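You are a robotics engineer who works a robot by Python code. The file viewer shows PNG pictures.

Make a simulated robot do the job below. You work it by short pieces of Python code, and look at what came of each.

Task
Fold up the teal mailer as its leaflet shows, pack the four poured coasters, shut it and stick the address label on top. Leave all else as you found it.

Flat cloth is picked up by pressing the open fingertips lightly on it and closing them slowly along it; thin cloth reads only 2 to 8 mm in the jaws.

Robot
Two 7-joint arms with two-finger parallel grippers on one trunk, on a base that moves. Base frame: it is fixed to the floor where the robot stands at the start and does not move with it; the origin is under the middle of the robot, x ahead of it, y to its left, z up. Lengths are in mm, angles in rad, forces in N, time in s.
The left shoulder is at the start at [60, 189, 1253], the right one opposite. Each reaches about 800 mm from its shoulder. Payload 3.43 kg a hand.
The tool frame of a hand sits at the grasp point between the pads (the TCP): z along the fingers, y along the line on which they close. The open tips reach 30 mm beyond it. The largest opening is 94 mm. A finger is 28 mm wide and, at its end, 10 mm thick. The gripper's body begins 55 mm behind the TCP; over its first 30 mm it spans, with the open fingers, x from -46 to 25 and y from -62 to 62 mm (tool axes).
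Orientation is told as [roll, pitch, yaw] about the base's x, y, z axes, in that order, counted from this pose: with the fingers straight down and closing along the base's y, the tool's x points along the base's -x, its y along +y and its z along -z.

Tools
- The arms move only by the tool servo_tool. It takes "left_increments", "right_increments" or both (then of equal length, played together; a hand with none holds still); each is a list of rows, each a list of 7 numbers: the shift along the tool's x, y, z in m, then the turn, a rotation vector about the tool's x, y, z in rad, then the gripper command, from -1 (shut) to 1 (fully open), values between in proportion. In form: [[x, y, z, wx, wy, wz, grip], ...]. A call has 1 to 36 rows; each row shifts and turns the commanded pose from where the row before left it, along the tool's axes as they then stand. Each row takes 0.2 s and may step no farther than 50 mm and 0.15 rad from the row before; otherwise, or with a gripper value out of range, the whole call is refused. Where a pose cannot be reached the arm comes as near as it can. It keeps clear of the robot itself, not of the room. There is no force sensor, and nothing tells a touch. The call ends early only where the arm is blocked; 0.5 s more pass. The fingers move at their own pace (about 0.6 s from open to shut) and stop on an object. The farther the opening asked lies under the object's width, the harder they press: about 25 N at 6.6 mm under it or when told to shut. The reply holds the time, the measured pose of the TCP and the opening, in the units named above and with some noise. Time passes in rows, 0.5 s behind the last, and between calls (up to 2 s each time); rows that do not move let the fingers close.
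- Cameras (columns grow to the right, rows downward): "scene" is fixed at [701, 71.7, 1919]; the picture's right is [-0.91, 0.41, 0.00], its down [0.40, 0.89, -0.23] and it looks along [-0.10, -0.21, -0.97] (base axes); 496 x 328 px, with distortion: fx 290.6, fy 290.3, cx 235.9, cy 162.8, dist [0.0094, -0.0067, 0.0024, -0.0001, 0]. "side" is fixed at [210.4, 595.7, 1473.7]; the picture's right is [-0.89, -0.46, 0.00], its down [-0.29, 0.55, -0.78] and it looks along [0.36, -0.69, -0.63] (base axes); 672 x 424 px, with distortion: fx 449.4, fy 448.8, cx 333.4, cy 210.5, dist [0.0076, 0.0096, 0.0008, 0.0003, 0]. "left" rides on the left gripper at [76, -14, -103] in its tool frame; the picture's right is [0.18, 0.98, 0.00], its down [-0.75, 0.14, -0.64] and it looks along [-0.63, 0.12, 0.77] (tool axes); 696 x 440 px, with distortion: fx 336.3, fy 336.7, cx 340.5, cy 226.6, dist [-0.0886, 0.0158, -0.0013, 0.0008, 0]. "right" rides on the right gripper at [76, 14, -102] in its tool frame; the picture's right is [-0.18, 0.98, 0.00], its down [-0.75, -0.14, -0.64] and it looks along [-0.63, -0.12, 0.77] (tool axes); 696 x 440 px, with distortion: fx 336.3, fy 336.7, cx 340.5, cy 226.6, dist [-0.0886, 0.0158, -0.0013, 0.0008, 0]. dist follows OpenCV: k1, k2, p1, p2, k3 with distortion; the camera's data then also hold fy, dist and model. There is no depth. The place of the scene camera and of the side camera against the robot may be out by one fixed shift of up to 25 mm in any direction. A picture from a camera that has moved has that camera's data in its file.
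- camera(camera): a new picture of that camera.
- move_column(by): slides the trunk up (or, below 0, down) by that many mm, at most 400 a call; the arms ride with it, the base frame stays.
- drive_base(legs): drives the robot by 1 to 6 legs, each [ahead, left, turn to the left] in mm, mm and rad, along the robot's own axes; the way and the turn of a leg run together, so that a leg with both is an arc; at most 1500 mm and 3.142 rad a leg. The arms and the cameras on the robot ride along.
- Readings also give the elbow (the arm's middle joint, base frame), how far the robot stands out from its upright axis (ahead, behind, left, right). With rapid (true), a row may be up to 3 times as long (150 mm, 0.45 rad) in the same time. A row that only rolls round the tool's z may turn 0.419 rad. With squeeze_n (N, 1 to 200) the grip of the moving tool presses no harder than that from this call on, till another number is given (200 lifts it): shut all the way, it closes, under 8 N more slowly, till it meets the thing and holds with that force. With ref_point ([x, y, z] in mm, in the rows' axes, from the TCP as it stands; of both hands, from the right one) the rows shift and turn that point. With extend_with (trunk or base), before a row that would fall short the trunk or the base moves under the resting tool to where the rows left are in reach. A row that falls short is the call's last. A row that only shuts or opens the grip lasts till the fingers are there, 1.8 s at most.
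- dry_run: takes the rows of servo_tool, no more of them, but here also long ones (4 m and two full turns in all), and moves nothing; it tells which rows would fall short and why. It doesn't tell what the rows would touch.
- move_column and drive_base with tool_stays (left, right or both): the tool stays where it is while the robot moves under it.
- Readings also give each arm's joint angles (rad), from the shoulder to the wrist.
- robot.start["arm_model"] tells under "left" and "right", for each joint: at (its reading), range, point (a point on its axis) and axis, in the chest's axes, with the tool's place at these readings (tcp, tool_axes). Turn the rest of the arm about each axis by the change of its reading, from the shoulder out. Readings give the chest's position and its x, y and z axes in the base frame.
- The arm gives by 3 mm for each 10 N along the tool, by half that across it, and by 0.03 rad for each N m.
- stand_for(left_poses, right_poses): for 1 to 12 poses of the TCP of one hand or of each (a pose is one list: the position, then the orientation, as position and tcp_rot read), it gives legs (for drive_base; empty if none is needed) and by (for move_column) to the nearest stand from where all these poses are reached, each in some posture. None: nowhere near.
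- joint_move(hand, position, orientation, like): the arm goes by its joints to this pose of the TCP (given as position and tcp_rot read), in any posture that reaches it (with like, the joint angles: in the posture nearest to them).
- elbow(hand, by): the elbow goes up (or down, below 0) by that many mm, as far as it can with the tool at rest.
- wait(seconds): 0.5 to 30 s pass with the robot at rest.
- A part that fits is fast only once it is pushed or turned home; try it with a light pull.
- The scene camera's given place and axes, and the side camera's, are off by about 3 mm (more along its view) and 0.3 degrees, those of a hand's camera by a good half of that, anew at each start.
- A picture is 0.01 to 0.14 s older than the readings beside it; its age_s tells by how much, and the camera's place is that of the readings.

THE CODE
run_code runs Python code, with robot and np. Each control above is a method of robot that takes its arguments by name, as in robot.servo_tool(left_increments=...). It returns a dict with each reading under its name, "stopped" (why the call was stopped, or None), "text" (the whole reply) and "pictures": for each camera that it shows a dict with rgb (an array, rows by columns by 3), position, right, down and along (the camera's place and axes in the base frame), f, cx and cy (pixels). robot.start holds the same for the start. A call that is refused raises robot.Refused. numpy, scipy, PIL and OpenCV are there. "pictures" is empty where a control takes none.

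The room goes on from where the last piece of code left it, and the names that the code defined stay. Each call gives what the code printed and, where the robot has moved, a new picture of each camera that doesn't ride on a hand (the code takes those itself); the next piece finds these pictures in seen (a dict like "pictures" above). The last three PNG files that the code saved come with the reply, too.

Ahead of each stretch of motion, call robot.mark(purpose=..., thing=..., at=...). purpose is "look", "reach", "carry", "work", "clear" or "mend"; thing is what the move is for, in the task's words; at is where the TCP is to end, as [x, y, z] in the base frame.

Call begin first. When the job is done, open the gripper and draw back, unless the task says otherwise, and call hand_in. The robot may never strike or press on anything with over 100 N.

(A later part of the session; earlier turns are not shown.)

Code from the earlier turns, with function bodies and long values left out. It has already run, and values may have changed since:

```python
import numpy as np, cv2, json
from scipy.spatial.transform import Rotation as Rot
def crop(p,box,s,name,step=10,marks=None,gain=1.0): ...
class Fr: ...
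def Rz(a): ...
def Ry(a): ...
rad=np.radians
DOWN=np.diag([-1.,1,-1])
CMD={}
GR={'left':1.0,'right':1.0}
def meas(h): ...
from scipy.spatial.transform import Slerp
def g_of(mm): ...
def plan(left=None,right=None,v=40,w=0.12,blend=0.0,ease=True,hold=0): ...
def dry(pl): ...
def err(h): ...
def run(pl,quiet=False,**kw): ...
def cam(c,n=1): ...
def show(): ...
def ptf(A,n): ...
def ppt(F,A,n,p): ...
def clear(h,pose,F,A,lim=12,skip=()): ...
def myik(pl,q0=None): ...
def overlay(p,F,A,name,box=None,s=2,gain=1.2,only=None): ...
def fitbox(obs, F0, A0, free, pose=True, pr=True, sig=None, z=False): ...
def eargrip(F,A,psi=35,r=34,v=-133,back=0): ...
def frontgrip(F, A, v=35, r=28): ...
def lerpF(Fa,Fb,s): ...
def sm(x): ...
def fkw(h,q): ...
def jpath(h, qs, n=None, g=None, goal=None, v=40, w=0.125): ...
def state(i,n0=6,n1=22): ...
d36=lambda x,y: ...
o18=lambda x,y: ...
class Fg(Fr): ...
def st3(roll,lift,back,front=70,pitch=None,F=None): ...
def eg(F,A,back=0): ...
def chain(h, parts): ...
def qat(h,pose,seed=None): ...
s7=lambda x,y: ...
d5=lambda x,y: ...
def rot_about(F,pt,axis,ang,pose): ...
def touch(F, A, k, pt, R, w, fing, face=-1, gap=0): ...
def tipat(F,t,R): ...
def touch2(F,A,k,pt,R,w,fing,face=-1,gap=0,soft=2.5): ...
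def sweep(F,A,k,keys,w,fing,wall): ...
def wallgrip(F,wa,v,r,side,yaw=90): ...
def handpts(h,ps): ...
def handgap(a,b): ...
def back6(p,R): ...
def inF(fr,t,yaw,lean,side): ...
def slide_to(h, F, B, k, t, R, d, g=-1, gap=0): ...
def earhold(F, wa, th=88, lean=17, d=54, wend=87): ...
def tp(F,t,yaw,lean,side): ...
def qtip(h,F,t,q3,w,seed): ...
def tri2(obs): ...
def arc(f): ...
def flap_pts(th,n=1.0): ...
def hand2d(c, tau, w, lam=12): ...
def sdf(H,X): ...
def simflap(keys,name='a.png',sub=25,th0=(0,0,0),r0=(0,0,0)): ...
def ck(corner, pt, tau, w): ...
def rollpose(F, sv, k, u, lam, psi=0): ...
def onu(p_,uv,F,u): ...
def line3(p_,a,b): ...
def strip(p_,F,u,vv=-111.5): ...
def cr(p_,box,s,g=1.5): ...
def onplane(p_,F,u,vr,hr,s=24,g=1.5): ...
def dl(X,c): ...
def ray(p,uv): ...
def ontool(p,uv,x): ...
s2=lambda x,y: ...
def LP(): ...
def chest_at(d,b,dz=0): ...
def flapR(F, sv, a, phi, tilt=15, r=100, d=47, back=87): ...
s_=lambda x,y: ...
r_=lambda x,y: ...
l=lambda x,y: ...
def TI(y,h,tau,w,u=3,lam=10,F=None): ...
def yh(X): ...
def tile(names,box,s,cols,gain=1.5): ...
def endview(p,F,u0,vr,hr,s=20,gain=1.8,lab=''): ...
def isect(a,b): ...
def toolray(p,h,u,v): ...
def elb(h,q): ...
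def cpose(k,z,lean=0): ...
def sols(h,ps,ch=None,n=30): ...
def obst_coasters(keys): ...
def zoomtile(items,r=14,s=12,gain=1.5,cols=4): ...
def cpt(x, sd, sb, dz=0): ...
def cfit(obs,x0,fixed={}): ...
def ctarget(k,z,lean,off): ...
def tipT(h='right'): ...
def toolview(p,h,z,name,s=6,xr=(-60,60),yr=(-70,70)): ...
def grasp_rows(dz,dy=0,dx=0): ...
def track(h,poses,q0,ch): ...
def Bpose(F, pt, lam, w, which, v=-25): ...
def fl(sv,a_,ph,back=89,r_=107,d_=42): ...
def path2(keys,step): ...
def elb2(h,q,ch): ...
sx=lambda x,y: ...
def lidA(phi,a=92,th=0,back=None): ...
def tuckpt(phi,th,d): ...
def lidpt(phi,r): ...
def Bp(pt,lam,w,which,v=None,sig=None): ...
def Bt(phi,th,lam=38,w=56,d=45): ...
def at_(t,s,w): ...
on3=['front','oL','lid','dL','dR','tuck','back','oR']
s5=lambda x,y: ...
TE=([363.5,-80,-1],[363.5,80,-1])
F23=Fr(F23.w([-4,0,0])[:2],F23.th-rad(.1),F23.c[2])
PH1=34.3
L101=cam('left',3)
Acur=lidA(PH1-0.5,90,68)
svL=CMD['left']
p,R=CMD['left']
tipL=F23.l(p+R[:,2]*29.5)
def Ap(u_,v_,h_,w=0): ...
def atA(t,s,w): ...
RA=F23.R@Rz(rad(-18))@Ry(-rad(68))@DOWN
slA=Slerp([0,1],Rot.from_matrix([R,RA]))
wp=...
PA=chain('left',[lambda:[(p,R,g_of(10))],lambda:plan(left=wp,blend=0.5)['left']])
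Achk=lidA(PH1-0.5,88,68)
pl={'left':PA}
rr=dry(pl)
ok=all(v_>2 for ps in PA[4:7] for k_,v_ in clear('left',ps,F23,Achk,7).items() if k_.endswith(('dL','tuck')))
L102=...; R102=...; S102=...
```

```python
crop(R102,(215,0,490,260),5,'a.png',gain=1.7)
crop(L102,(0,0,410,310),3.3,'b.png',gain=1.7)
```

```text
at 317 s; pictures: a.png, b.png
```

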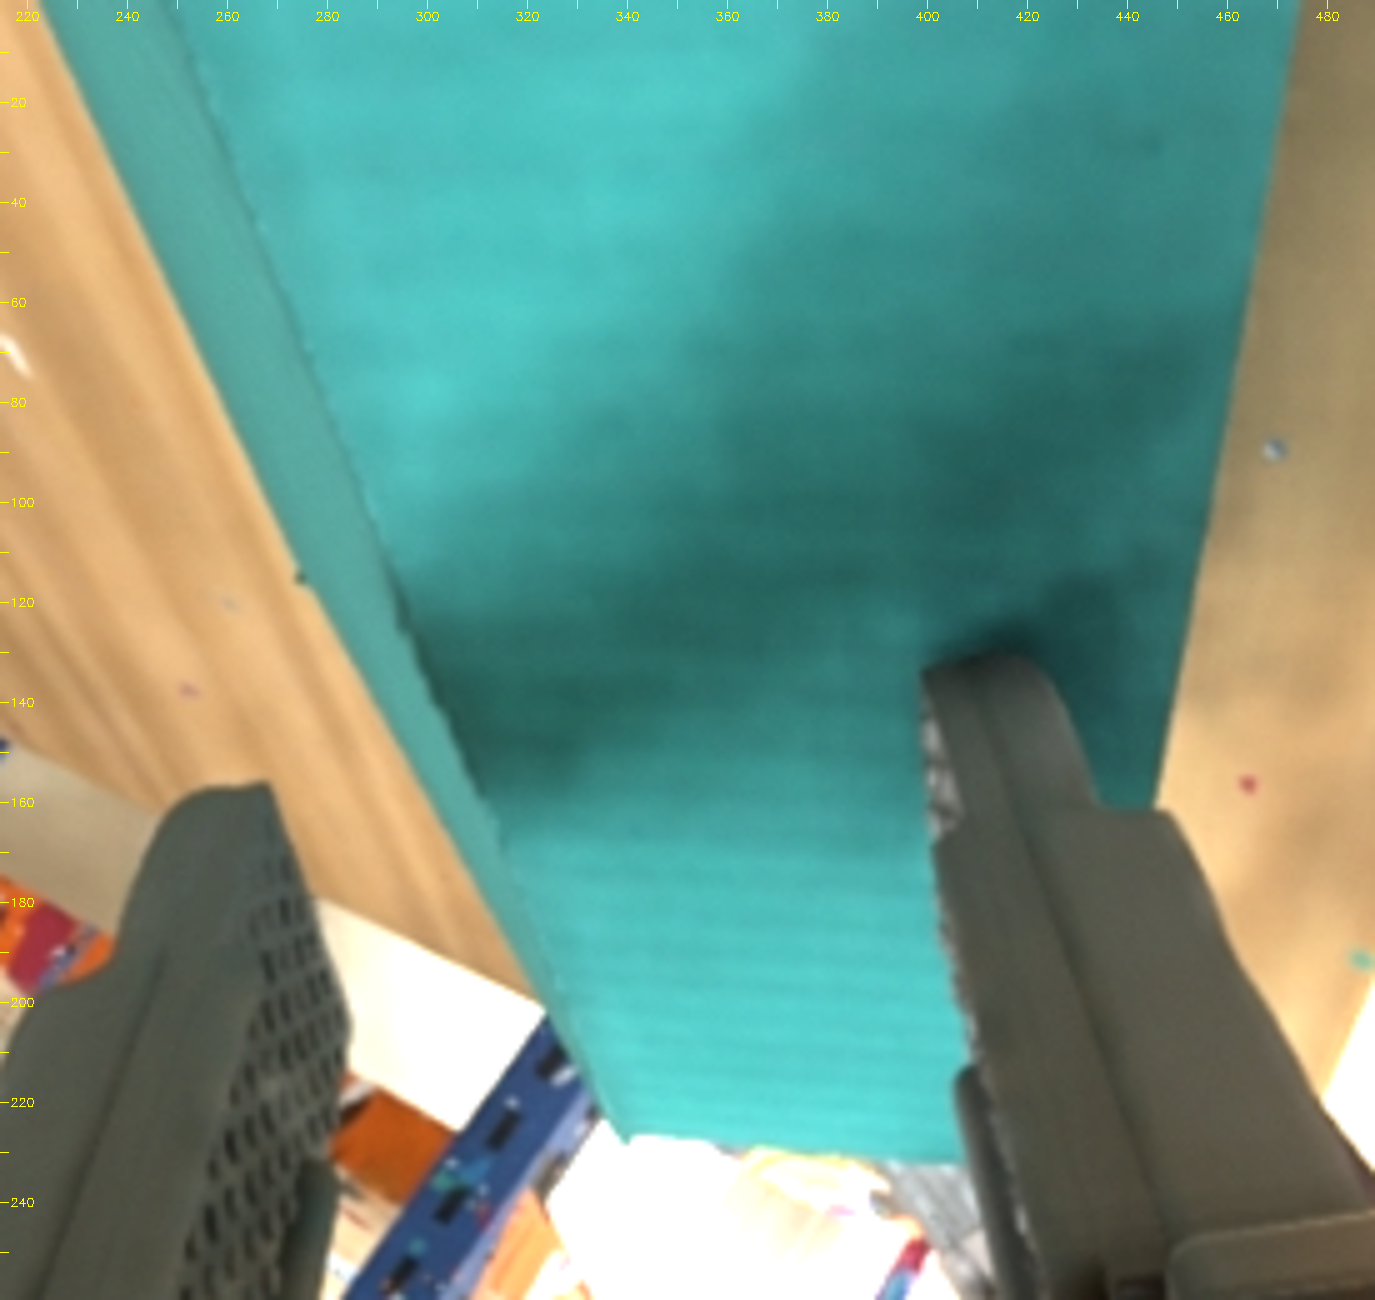

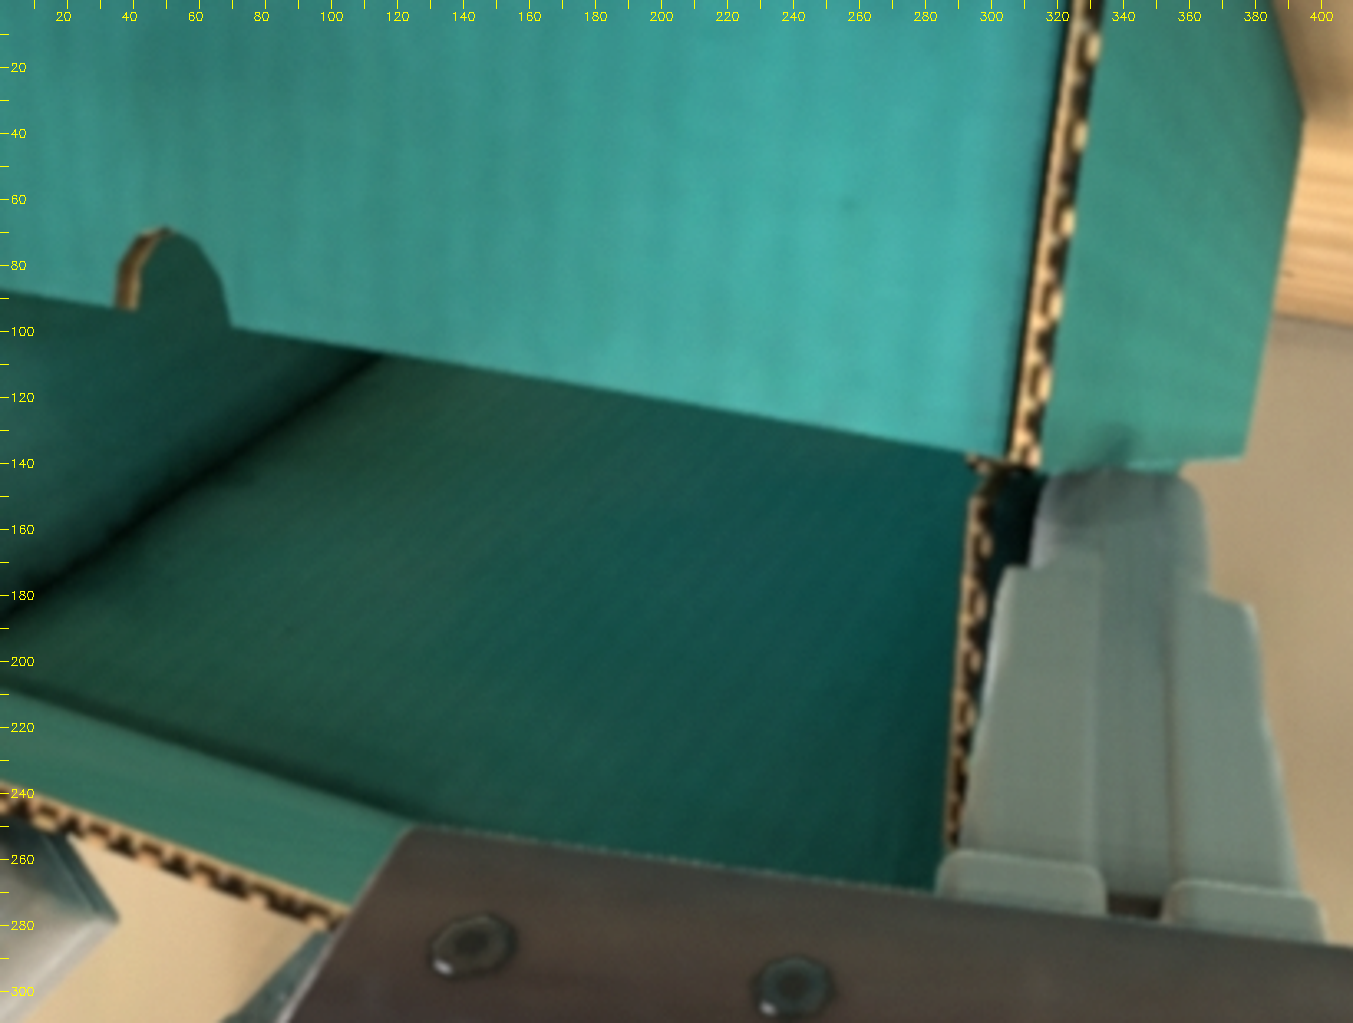

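```python
TEo=([363.5,-80,-1.9],[363.5,80,-1.9]);CRi=([297.3,-100,0],[297.3,100,0])
obR=[(R102,'tuck',TEo,(474.3,2)),(R102,'tuck',TEo,(446,155)),(R102,'lid',([297.3,-100,-1.5],[297.3,100,-1.5]),(250.5,2)),(R102,'lid',[297.3,106.8,-1.9],(339.5,228)),(R102,'back',[149,114,-1.9],(274,115.5)),(R102,'back',([149,-110,-2],[149,110,-2]),(224,2))]
obL=[(L102,'oL',[-78,190.3,-1],(310.5,140)),(L102,'oL',([-78,117,-1],[-78,190.3,-1]),(329,2)),(L102,'oL',[78,190.3,-1.9],(376.5,137.5)),(L102,'oL',[78,117,-1.9],(395,35)),(L102,'front',([-149.7,-110,-1.9],[-149.7,110,-1.9]),(150,112)),(L102,'front',[-149.7,0,-1.9],(51,95.5)),(L102,'tuck',TE,(50,259)),(L102,'lid',CRi,(60,227))]
obS=[(S102,'oL',[78,117,-1.9],s5(92,745)),(S102,'oL',[78,190.3,-1.9],s5(84,615)),(S102,'dL',[291,106.8],s5(342,585)),(S102,'oR',[78,-190.3,-1],s5(428,388))]
F25,A25=fitbox(obR+obL+obS,F23,lidA(31,88,58),['lid','back','tuck','front'],z=False,sig=8);print(180-A25['back']-A25['lid'])
print('crease',F25.l(ppt(F25,A25,'lid',[297.3,0,-1.9])).round(1),'tip',F25.l(ppt(F25,A25,'tuck',[363.5,0,-1.9])).round(1),'front top',F25.l(ppt(F25,A25,'front',[-149.7,0])).round(1),'hinge',F25.l(ppt(F25,A25,'back',[149,0])).round(1))
P_,R_=meas('right');Rk,tk=ptf(A25,'tuck')
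for nm,x in(('inner',[11.5,28,29.5]),('outer',[11.5,37.3,29.5]),('upper',[11.5,-28,29.5])):
    X=F25.l(P_+R_@np.array(x));print(nm,X.round(1),((X-tk)@Rk-[297.3,0,0]).round(1))
print('left contact',F25.l(meas('left')[0]+meas('left')[1]@np.array([13,0,29.5])))
overlay(R102,F25,A25,'a.png',s=2,only=on3);overlay(L102,F25,A25,'b.png',s=2,only=on3+['sL'])
```

```text
shift [6.3 0.4 0. ] turn -0.07 {'lid': 58.5, 'back': 91.8, 'tuck': 54.0, 'front': 92.2} res [-0.3  1.1  0.3 -0.7  0.3 -1.4 -2.8 -2.7 -0.8 -0.5  0.7  1.1 -0.8  2.4 -2.   0.8 -0.  -0.4  0.  -1.   0.2 -0.3  0.5 -0.7  1.  -0.  -0.2 -0.6] T [ 129.8 -479.4    1.9] -0.2
29.72327428691279
crease [-53.8   0.  147.8] tip [-115.9   -0.   120.7] front top [-73.5  -0.   73.3] hinge [74.1 -0.  72.7]
inner [-94.9  -2.5 135.1] [41.2 -2.5 -6.4]
outer [-102.2   -2.5  129.4] [50.2 -2.5 -4.2]
upper [-50.5  -2.3 169.3] [-13.3  -2.3 -19.3]
left contact [-43.3 122.7  72.8]
at 317 s; pictures: a.png, b.png
```

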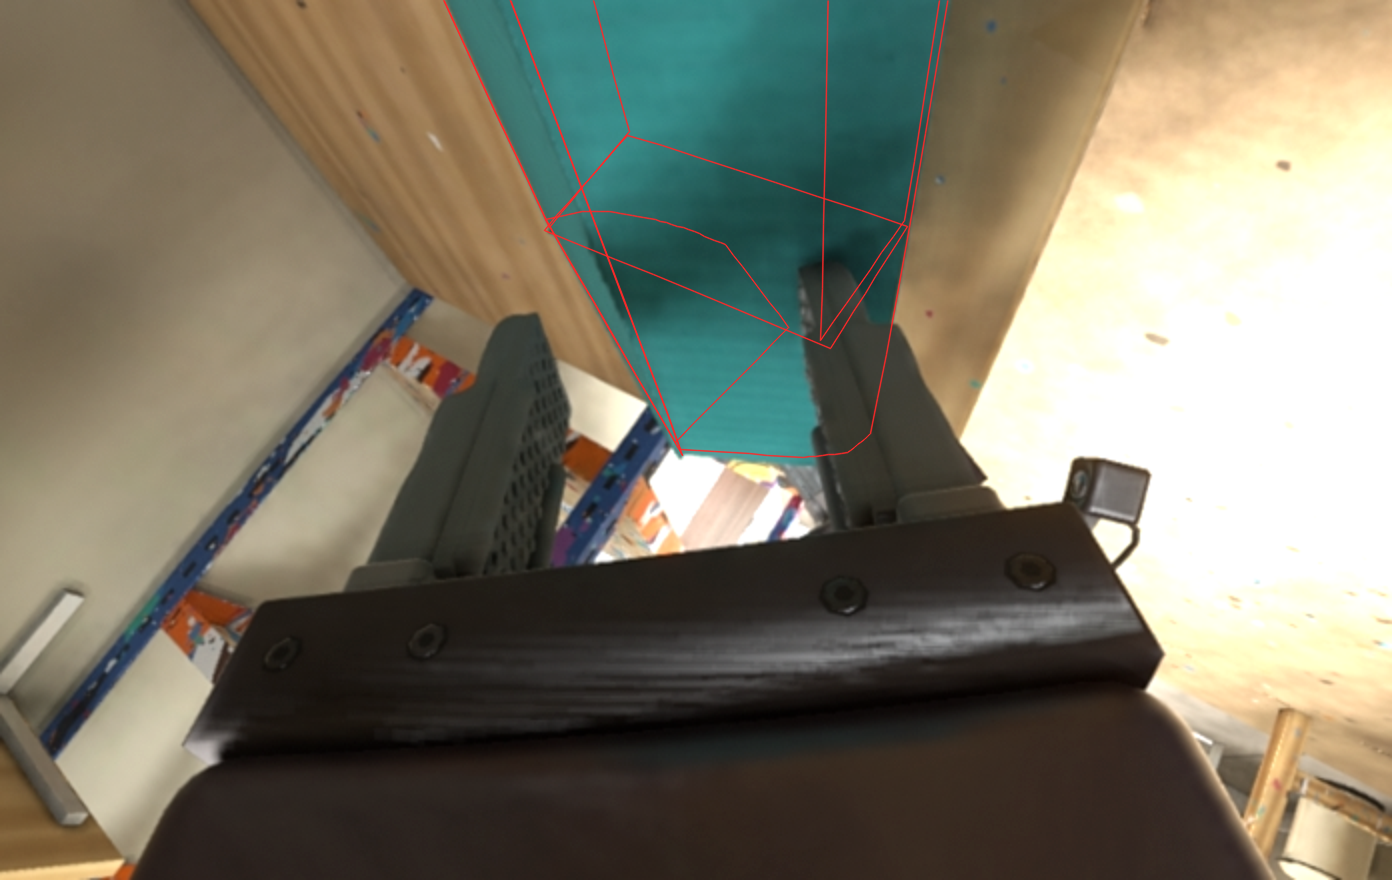

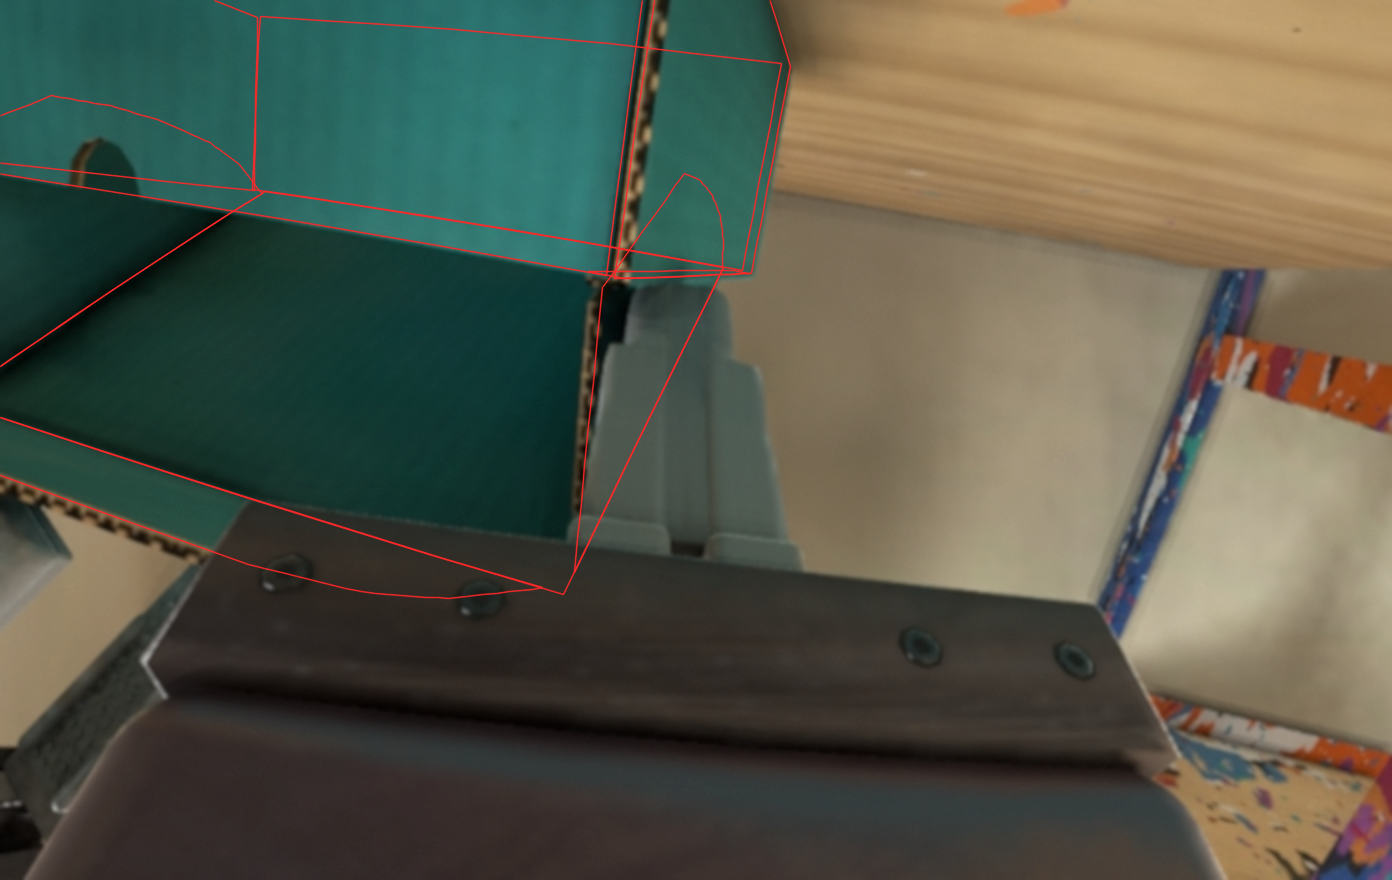

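```python
F23=F25;BK=91.8;VB=-4
def Bt(phi,th,lam=38,w=56,d=41):
    return Bp(tuckpt(phi,th,d+9.3),lam,w,'loo') if th-phi<=lam else Bp(tuckpt(phi,th,d),lam,w,'lo')
offB=CMD['right'][0]-Bt(29.7,54)[0];print(F23.R.T@offB, F23.R.T@err('right')[0])
def sh(ps,o): return (ps[0]+o,)+tuple(ps[1:])
zp=F23.R@np.array([np.sin(rad(38)),0,-np.cos(rad(38))]);offE=-1.5*zp-F23.R@np.array([0,0,1.0])
keys=[(30,66,.8),(30.3,78,.6),(32,90,.4),(33.5,101,.2),(33,110,0),(30.5,114,0)]
wp=[(*sh(Bt(a,b),offB*c+offE*(1-c)),10) for a,b,c in keys]
PR=plan(right=wp,blend=0.4)['right']
pa=(CMD['left'][0]-np.array([0,0,2.7]),CMD['left'][1],-1)
pl={'right':[(*CMD['right'],GR['right'])]+PR,'left':[pa]*(len(PR)+1)}
for ps in PR: print(np.round(F23.l(ps[0]+ps[1][:,2]*29.5)).tolist(),handgap(pa,ps))
print(clear('right',PR[-1],F23,lidA(30.5,88,114),14),clear('left',pa,F23,lidA(32,88,90),10))
rr=dry(pl)
if 'every row is in reach' in rr['text']:
    robot.mark(purpose='work',thing="fold the lid's tuck flap in",at=PR[-1][0].tolist())
    r=run(pl)
    R103=cam('right',3);S103=cam('side',3);L103=cam('left',3);Ax=lidA(30.5,88,114)
    overlay(R103,F23,Ax,'a.png',s=2,only=on3);overlay(L103,F23,Ax,'b.png',s=2,only=on3+['sL'])
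```

```text
[ 0.2 -0.5  0.5] [-0.7  2.1  1.6]
[-72.0, 6.0, 150.0] 65.6
[-67.0, 6.0, 143.0] 68.5
[-59.0, 6.0, 139.0] 72.0
[-50.0, 6.0, 138.0] 75.2
[-43.0, 6.0, 133.0] 73.7
[-42.0, 7.0, 129.0] 72.4
{'f+/tuck': 0.3, 'f-/lid': 11.4} {'f+/eFL': 6.3, 'f+/dL': 8.9, 'f+/oL': 2.8, 'f+/sL': 3.8, 'f-/front': 6.4, 'f-/eFL': 0.5, 'f-/dL': -0.6, 'f-/oL': -0.4, 'f-/sL': -0.7, 'f-/iL': 1.6}
7 rows; dry: every row is in reach
left err [-1.1 -0.6  3.6] [ -4.2 -11.7  -1.9] open 0.0 q [0.01, 1.1, 0.82, 1.51, -0.31, -1.48, -0.09]
right err [-1.7  3.9  2.1] [ 0.4 10.9  3. ] open 56.3 q [-0.34, 0.73, 0.64, 1.7, -0.3, -0.69, -1.07]
at 318 s; pictures: scene, side, a.png, b.png
```

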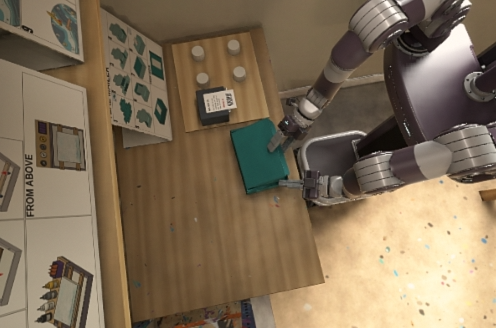

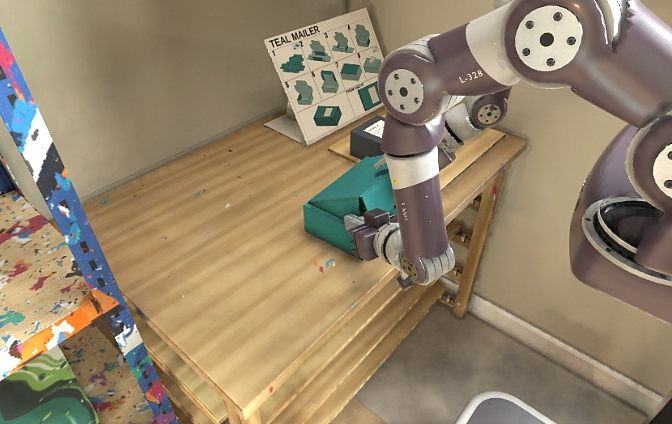

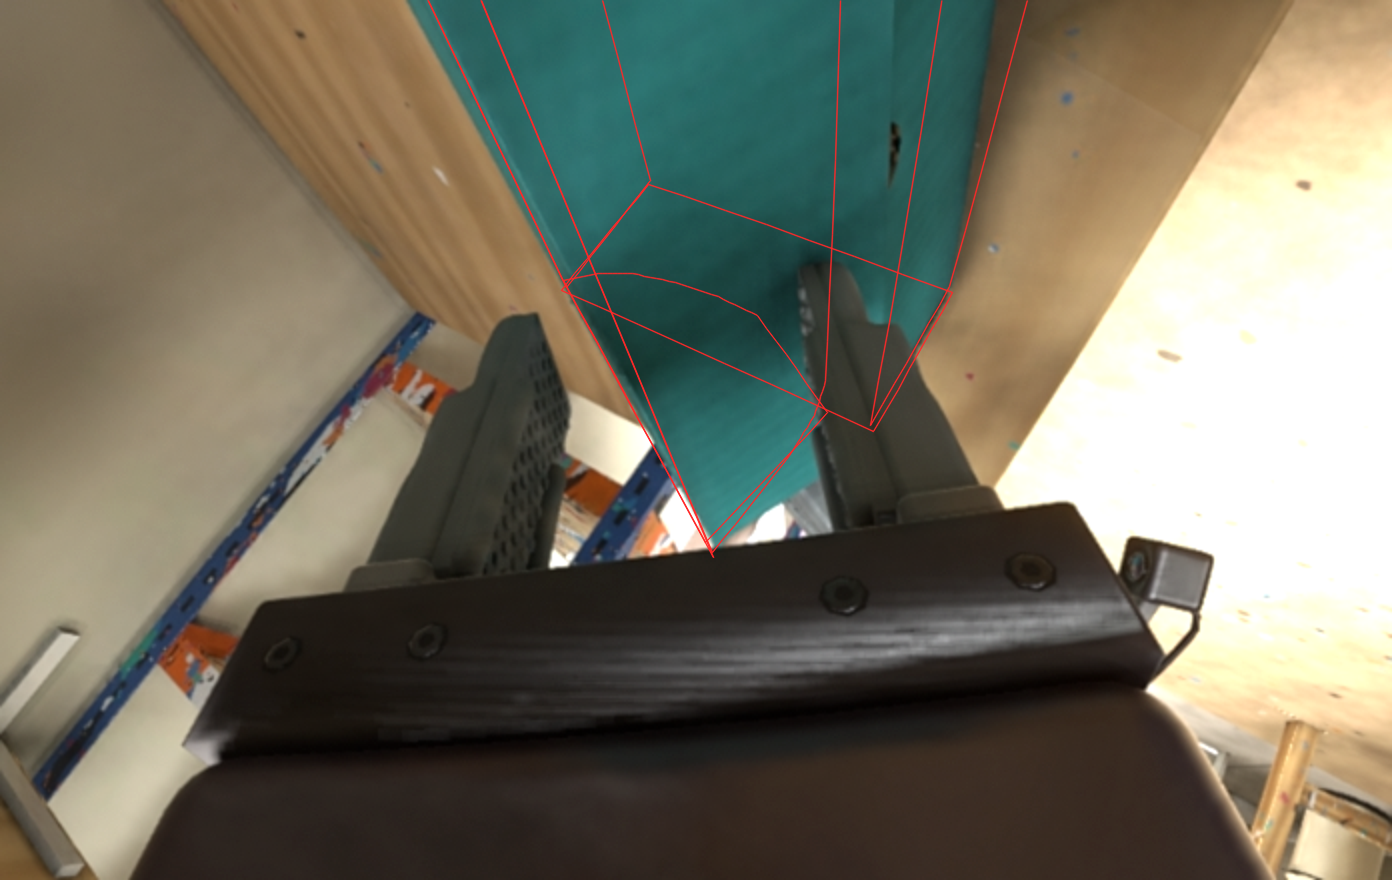

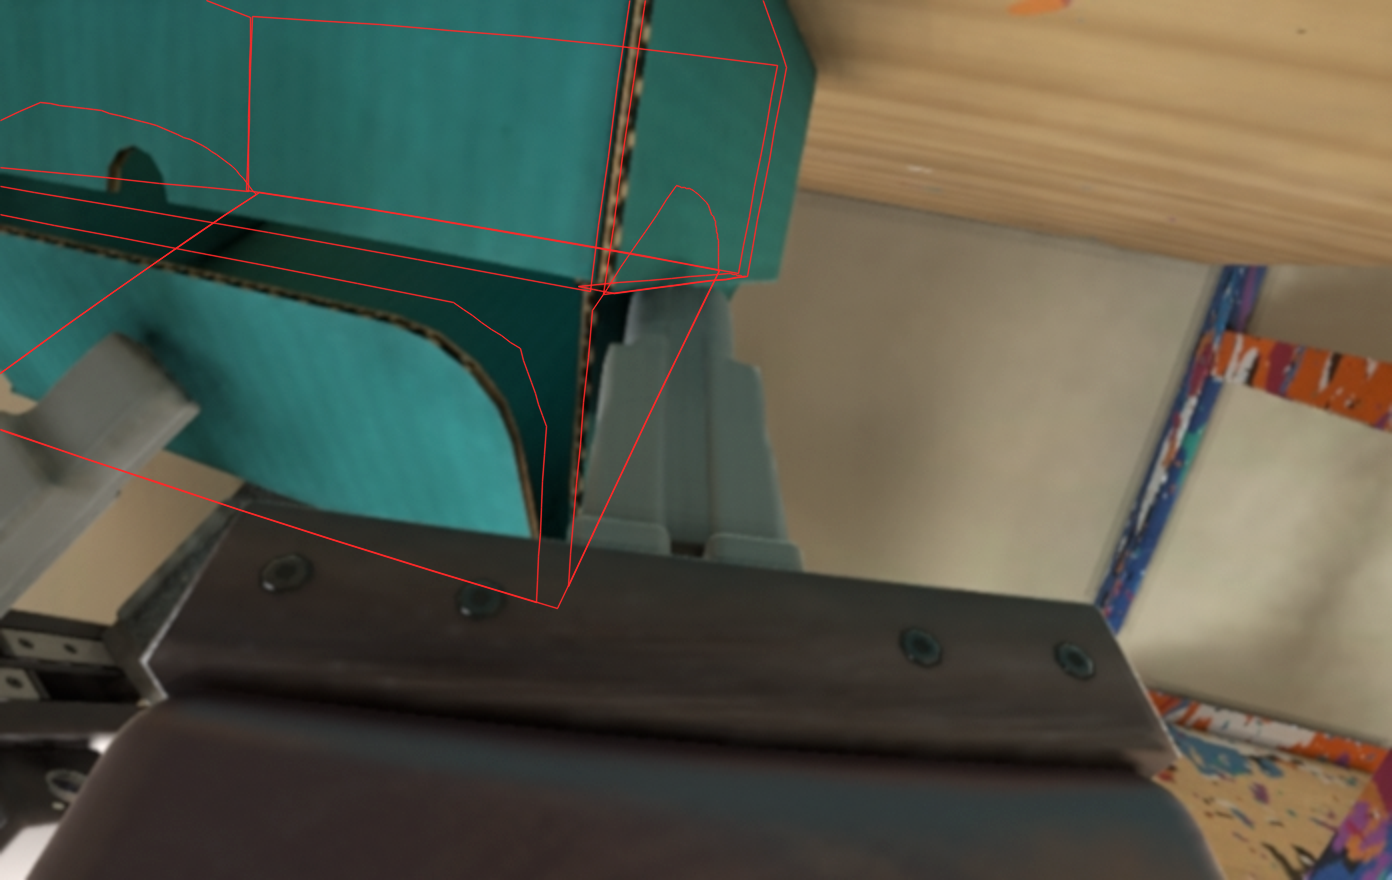

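```python
crop(R103,(200,0,510,290),4.4,'a.png',gain=1.8)
crop(L103,(0,0,420,290),3.3,'b.png',gain=1.7)
C103=cam('scene',4);crop(C103,(215,105,315,205),10,'c.png',gain=1.4)
```

```text
at 318 s; pictures: a.png, b.png, c.png
```

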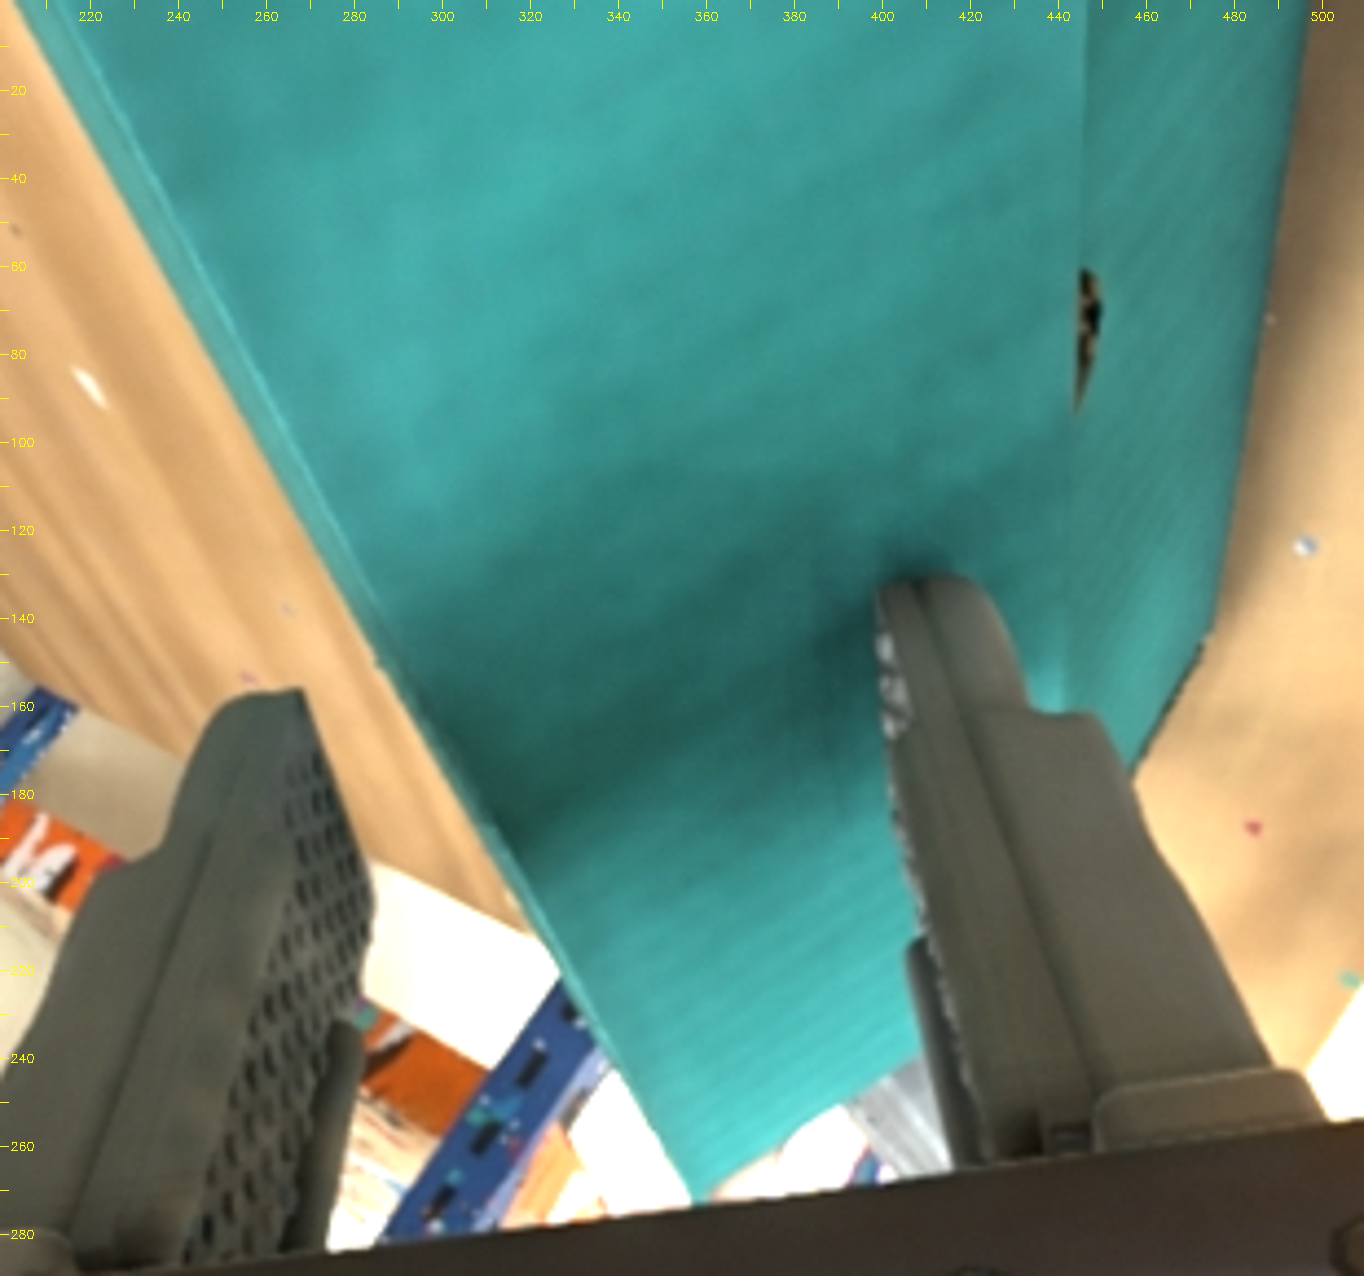

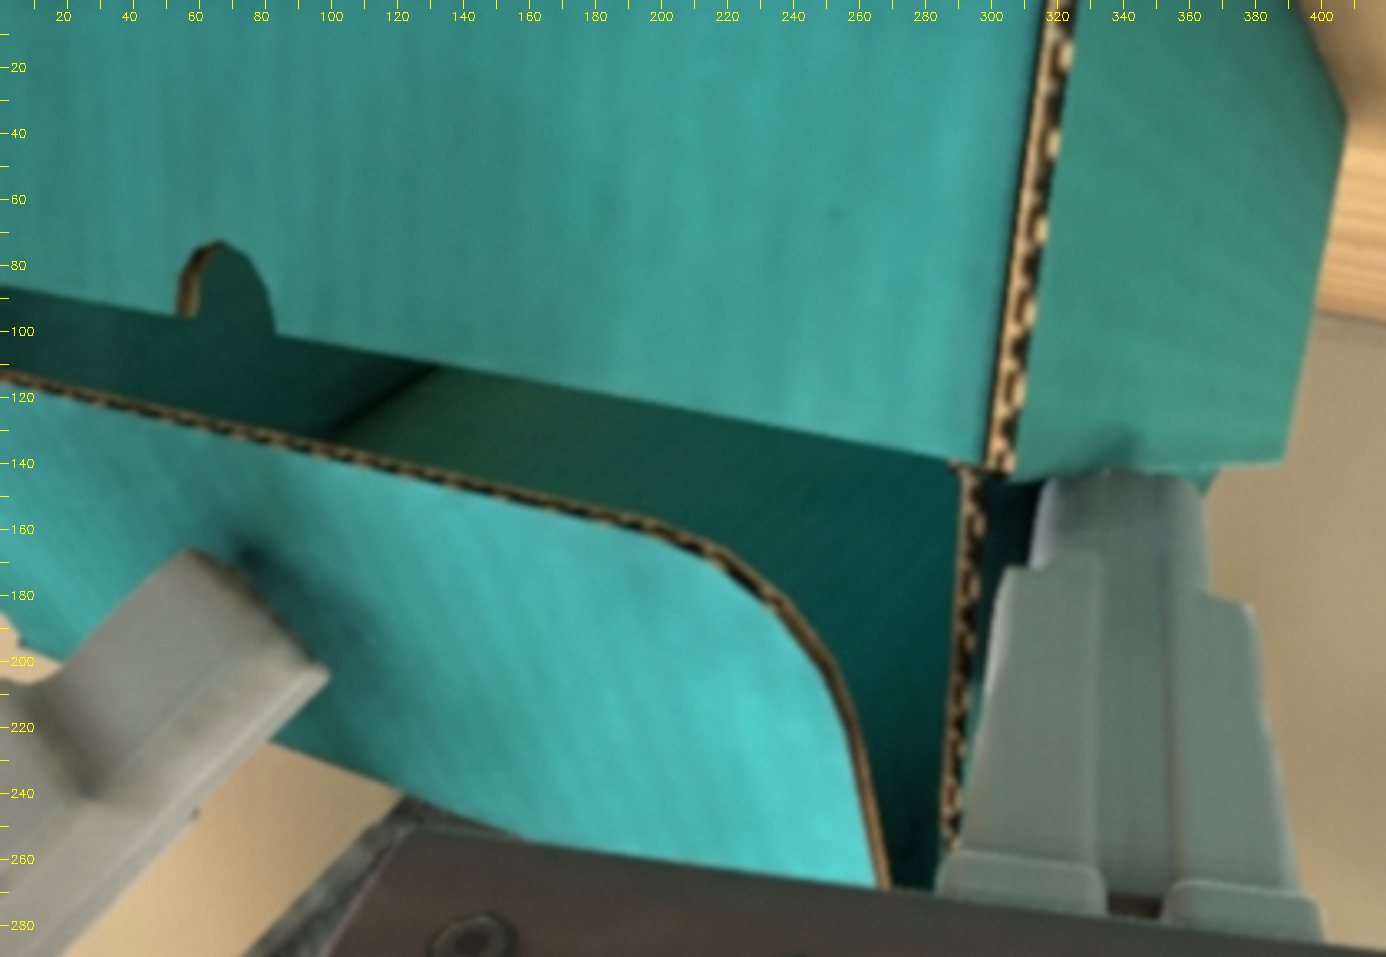

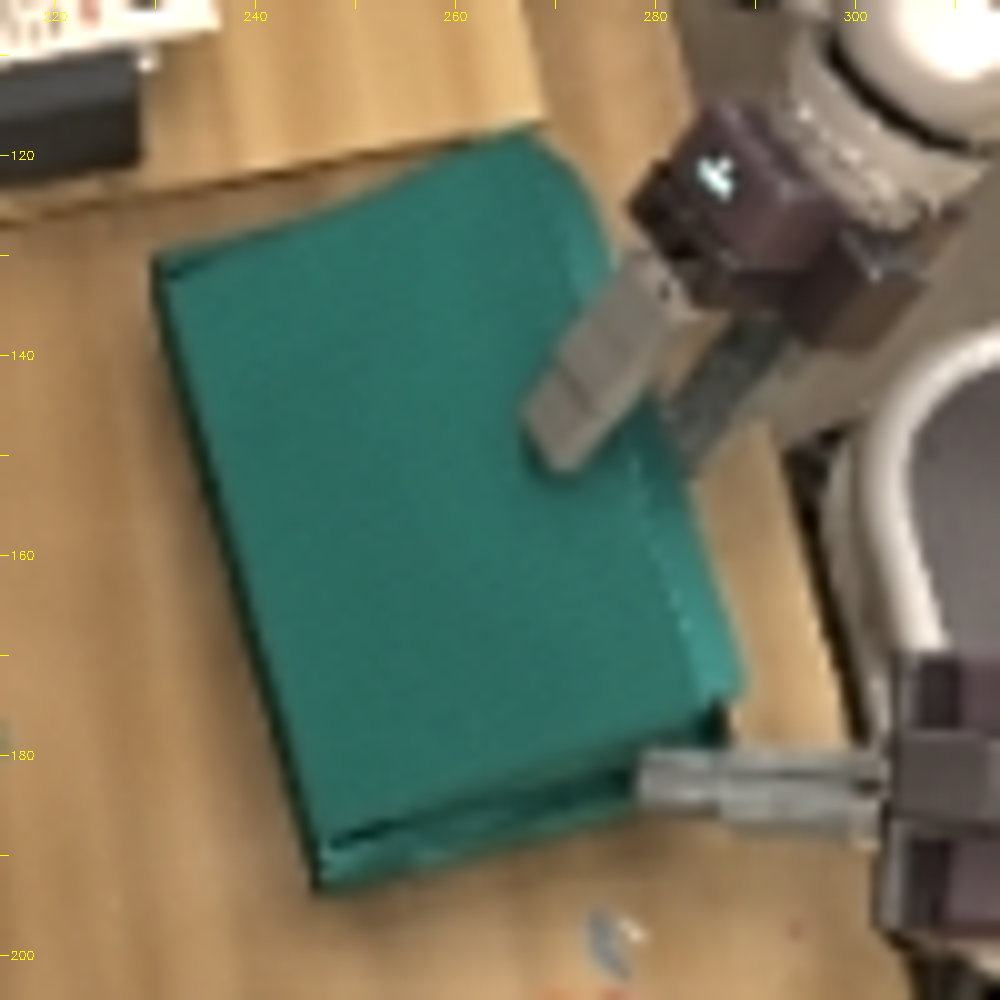

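```python
FB_=([-76.3-0.5,-110,-1.9],[-76.3-0.5,110,-1.9])
obR=[(R103,'tuck',TEo,(446.3,2)),(R103,'tuck',TEo,(443.5,100)),(R103,'lid',([297.3,-100,-1.5],[297.3,100,-1.5]),(212,5)),(R103,'lid',([297.3,-100,-1.5],[297.3,100,-1.5]),(355,268)),(R103,'back',[149,114,-1.9],(284.5,150)),(R103,'back',([149,-110,-2],[149,110,-2]),(204,2)),(R103,'oL',[-78,117,-1],(474,145)),(R103,'front',FB_,(496.5,2))]
obL=[(L103,'oL',[-78,190.3,-1],(303,142.5)),(L103,'oL',([-78,117,-1],[-78,190.3,-1]),(321,2)),(L103,'oL',[78,190.3,-1.9],(388.5,139.5)),(L103,'oL',[78,117,-1.9],(408,35)),(L103,'front',([-149.7,-110,-1.9],[-149.7,110,-1.9]),(200,123)),(L103,'front',[-149.7,0,-1.9],(68,98.3)),(L103,'tuck',TE,(20,118)),(L103,'tuck',TE,(180,155.5)),(L103,'lid',([297.3,-100,-1.5],[297.3,100,-1.5]),(120,240)),(L103,'lid',[297.3,-106.8,-1.5],(5,194))]
F26,A26=fitbox(obR+obL,F23,lidA(30,88,100),['lid','back','tuck','front'],z=False,sig=15);print(180-A26['back']-A26['lid'])
def report(F_,A_,w):
    print('crease',F_.l(ppt(F_,A_,'lid',[297.3,0,-1.9])).round(1),'tip',F_.l(ppt(F_,A_,'tuck',[363.5,0,-1.9])).round(1),'front top',F_.l(ppt(F_,A_,'front',[-149.7,0])).round(1),'hinge',F_.l(ppt(F_,A_,'back',[149,0])).round(1))
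    P_,R_=meas('right');Rk,tk=ptf(A_,'tuck');Rl,tl=ptf(A_,'lid')
    for nm,x in(('inner',[11.5,w/2,29.5]),('outer',[11.5,w/2+9.3,29.5]),('upper',[11.5,-w/2,29.5])):
        X=F_.l(P_+R_@np.array(x));print(nm,X.round(1),'tuck',((X-tk)@Rk-[297.3,0,0]).round(1),'lid',((X-tl)@Rl-[149,0,0]).round(1))
    print('left contact',F_.l(meas('left')[0]+meas('left')[1]@np.array([13,0,29.5])))
report(F26,A26,56.3)
overlay(R103,F26,A26,'a.png',s=2,only=on3);overlay(L103,F26,A26,'b.png',s=2,only=on3+['sL'])
```

```text
shift [10.1  4.7  0. ] turn 4.39 {'lid': 60.4, 'back': 91.1, 'tuck': 93.2, 'front': 92.8} res [-0.5 -0.3  1.5 -0.2 -1.3 -1.  -3.1  0.4 -0.  -0.4 -1.9  3.9  0.2  0.6  1.2  2.1  1.  -2.7  0.1  3.1 -1.  -0.2  0.3 -2.1  1.5] T [ 139.9 -474.7    1.9] 4.2
28.433319792398706
crease [-54.6  -0.  145. ] tip [-85.5   0.   84.2] front top [-72.7  -0.   73.3] hinge [74.9 -0.  72.7]
inner [-74.6   0.3 109.7] tuck [38.5  0.3 -2.9] lid [149.    0.3  38.6]
outer [-82.    0.8 104. ] tuck [46.8  0.8 -7.1] lid [152.8   0.8  47.1]
upper [-30.   -2.9 143.9] tuck [-11.4  -2.9  22.9] lid [126.1  -2.9 -12.7]
left contact [-44.1 120.1  72.7]
at 318 s; pictures: a.png, b.png
```

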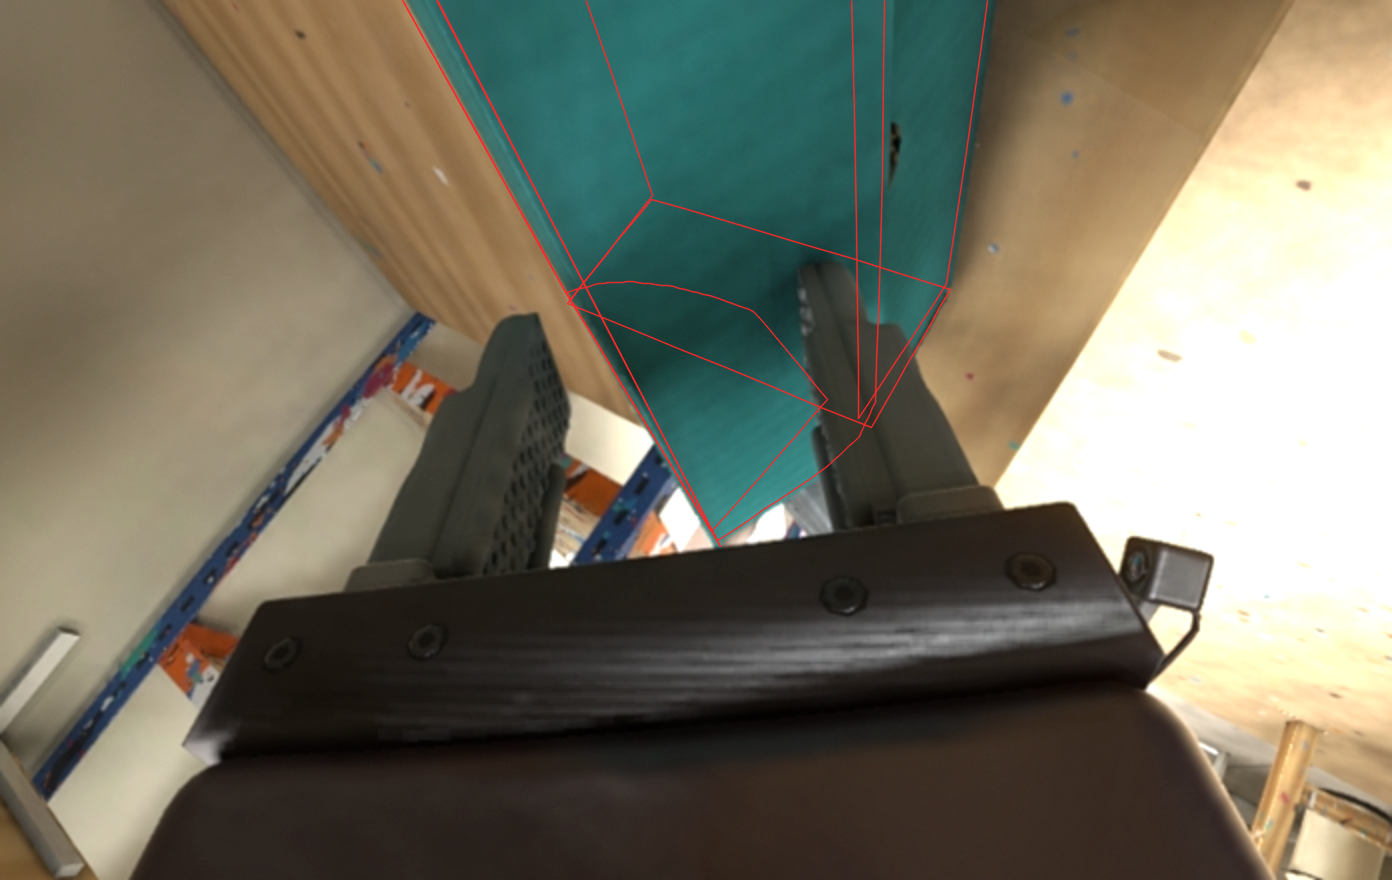

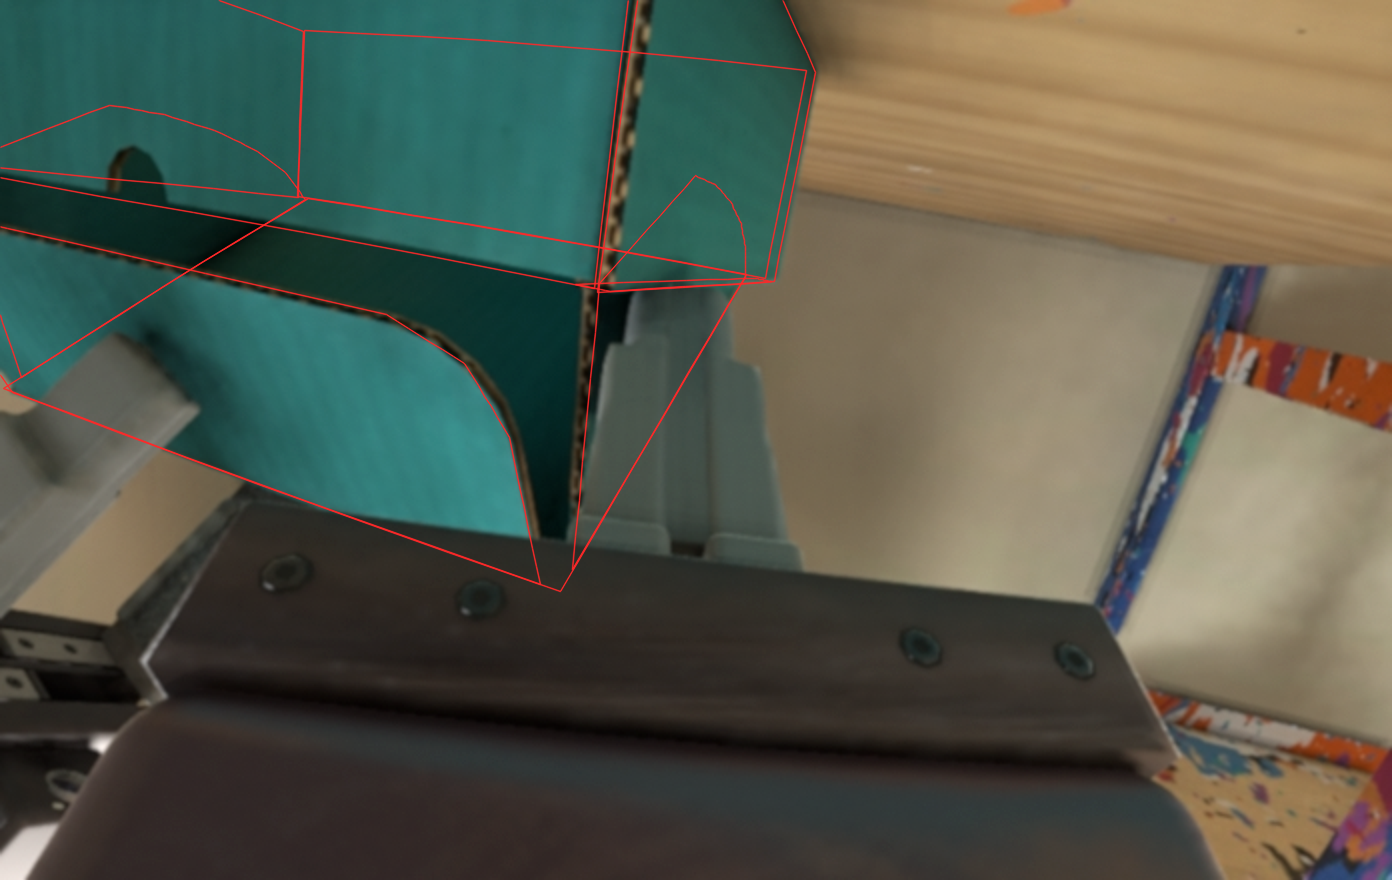

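```python
F23=F26;BK=91.1
uu=F23.R[:,0];zz=np.array([0,0,1.])
def BtV(phi,th,v,w,d=39,lam=38,o=(2.0,-1.5)): 
    ps=Bp(tuckpt(phi,th,d),lam,w,'lo',v=v);return sh(ps,uu*o[0]+zz*o[1])
print(F23.R.T@(CMD['right'][0]-BtV(28.4,93.2,-3,56,38.5)[0]))
wp=[(*BtV(28.8,95,15,54),16),(*BtV(29.7,103,34,50),14),(*BtV(30,112,42,47),7)]
PR=plan(right=wp,blend=0.4)['right']
pa=(CMD['left'][0]-np.array([0,0,3.0]),CMD['left'][1],-1)
pl={'right':[(*CMD['right'],GR['right'])]+PR,'left':[pa]*(len(PR)+1)}
for ps in PR: print(np.round(F23.l(ps[0]+ps[1][:,2]*29.5)).tolist(),handgap((*meas('left'),-1),ps))
print(clear('right',PR[-1],F23,lidA(30,88,112),14))
nxt=[BtV(22,110,42,47),Bp(lidpt(0,122),38,47,'up',v=42)];print([handgap((*meas('left'),-1),ps) for ps in nxt])
rr=dry(pl)
```

```text
[-0.2 -0.4 -0.1]
[-52.0, 14.0, 128.0] 65.6
[-51.0, 30.0, 128.0] 54.7
[-48.0, 43.0, 127.0] 42.0
[-45.0, 50.0, 126.0] 34.4
[-43.0, 53.0, 125.0] 31.1
{'f+/tuck': -0.3, 'f-/lid': 4.2}
[26.4, 26.3]
6 rows; dry: every row is in reach
at 318 s; pictures: scene, side
```

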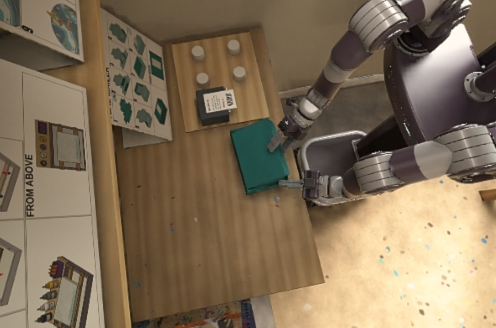

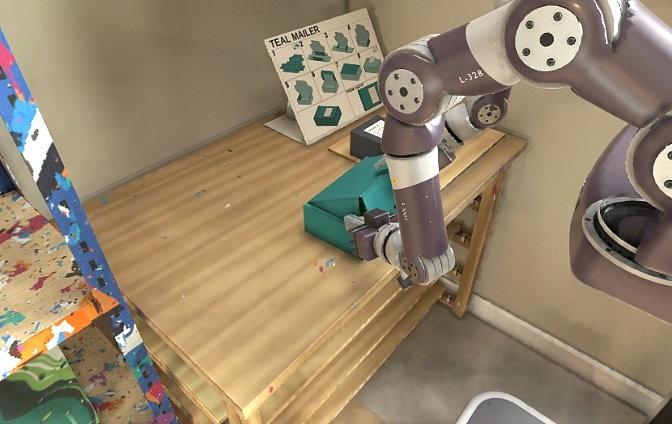

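```python
PR=[BtV(28.5,93.5,5,56),BtV(28.9,96,19,51.5),BtV(29.6,101,32,47),BtV(30,108,40,47),BtV(30,112,42,47)]
pl={'right':[(*CMD['right'],GR['right'])]+PR,'left':[pa]*(len(PR)+1)}
robot.mark(purpose='work',thing="fold the lid's tuck flap in",at=PR[-1][0].tolist())
r=run(pl)
R104=cam('right',3);L104=cam('left',3);Ax=lidA(30,88,112);Ax['front']=92.5
overlay(R104,F23,Ax,'a.png',s=2,only=on3);overlay(L104,F23,Ax,'b.png',s=2,only=on3+['sL'])
```

```text
left err [ 0.3 -0.5  6.1] [ -7.4 -16.8  -0.9] open 0.0 q [0.01, 1.11, 0.82, 1.51, -0.31, -1.49, -0.09]
right err [-4.4  3.  -1.1] [-2.6 12.6  5. ] open 47.7 q [-0.43, 0.79, 0.6, 1.62, -0.31, -0.62, -1.03]
at 320 s; pictures: scene, side, a.png, b.png
```

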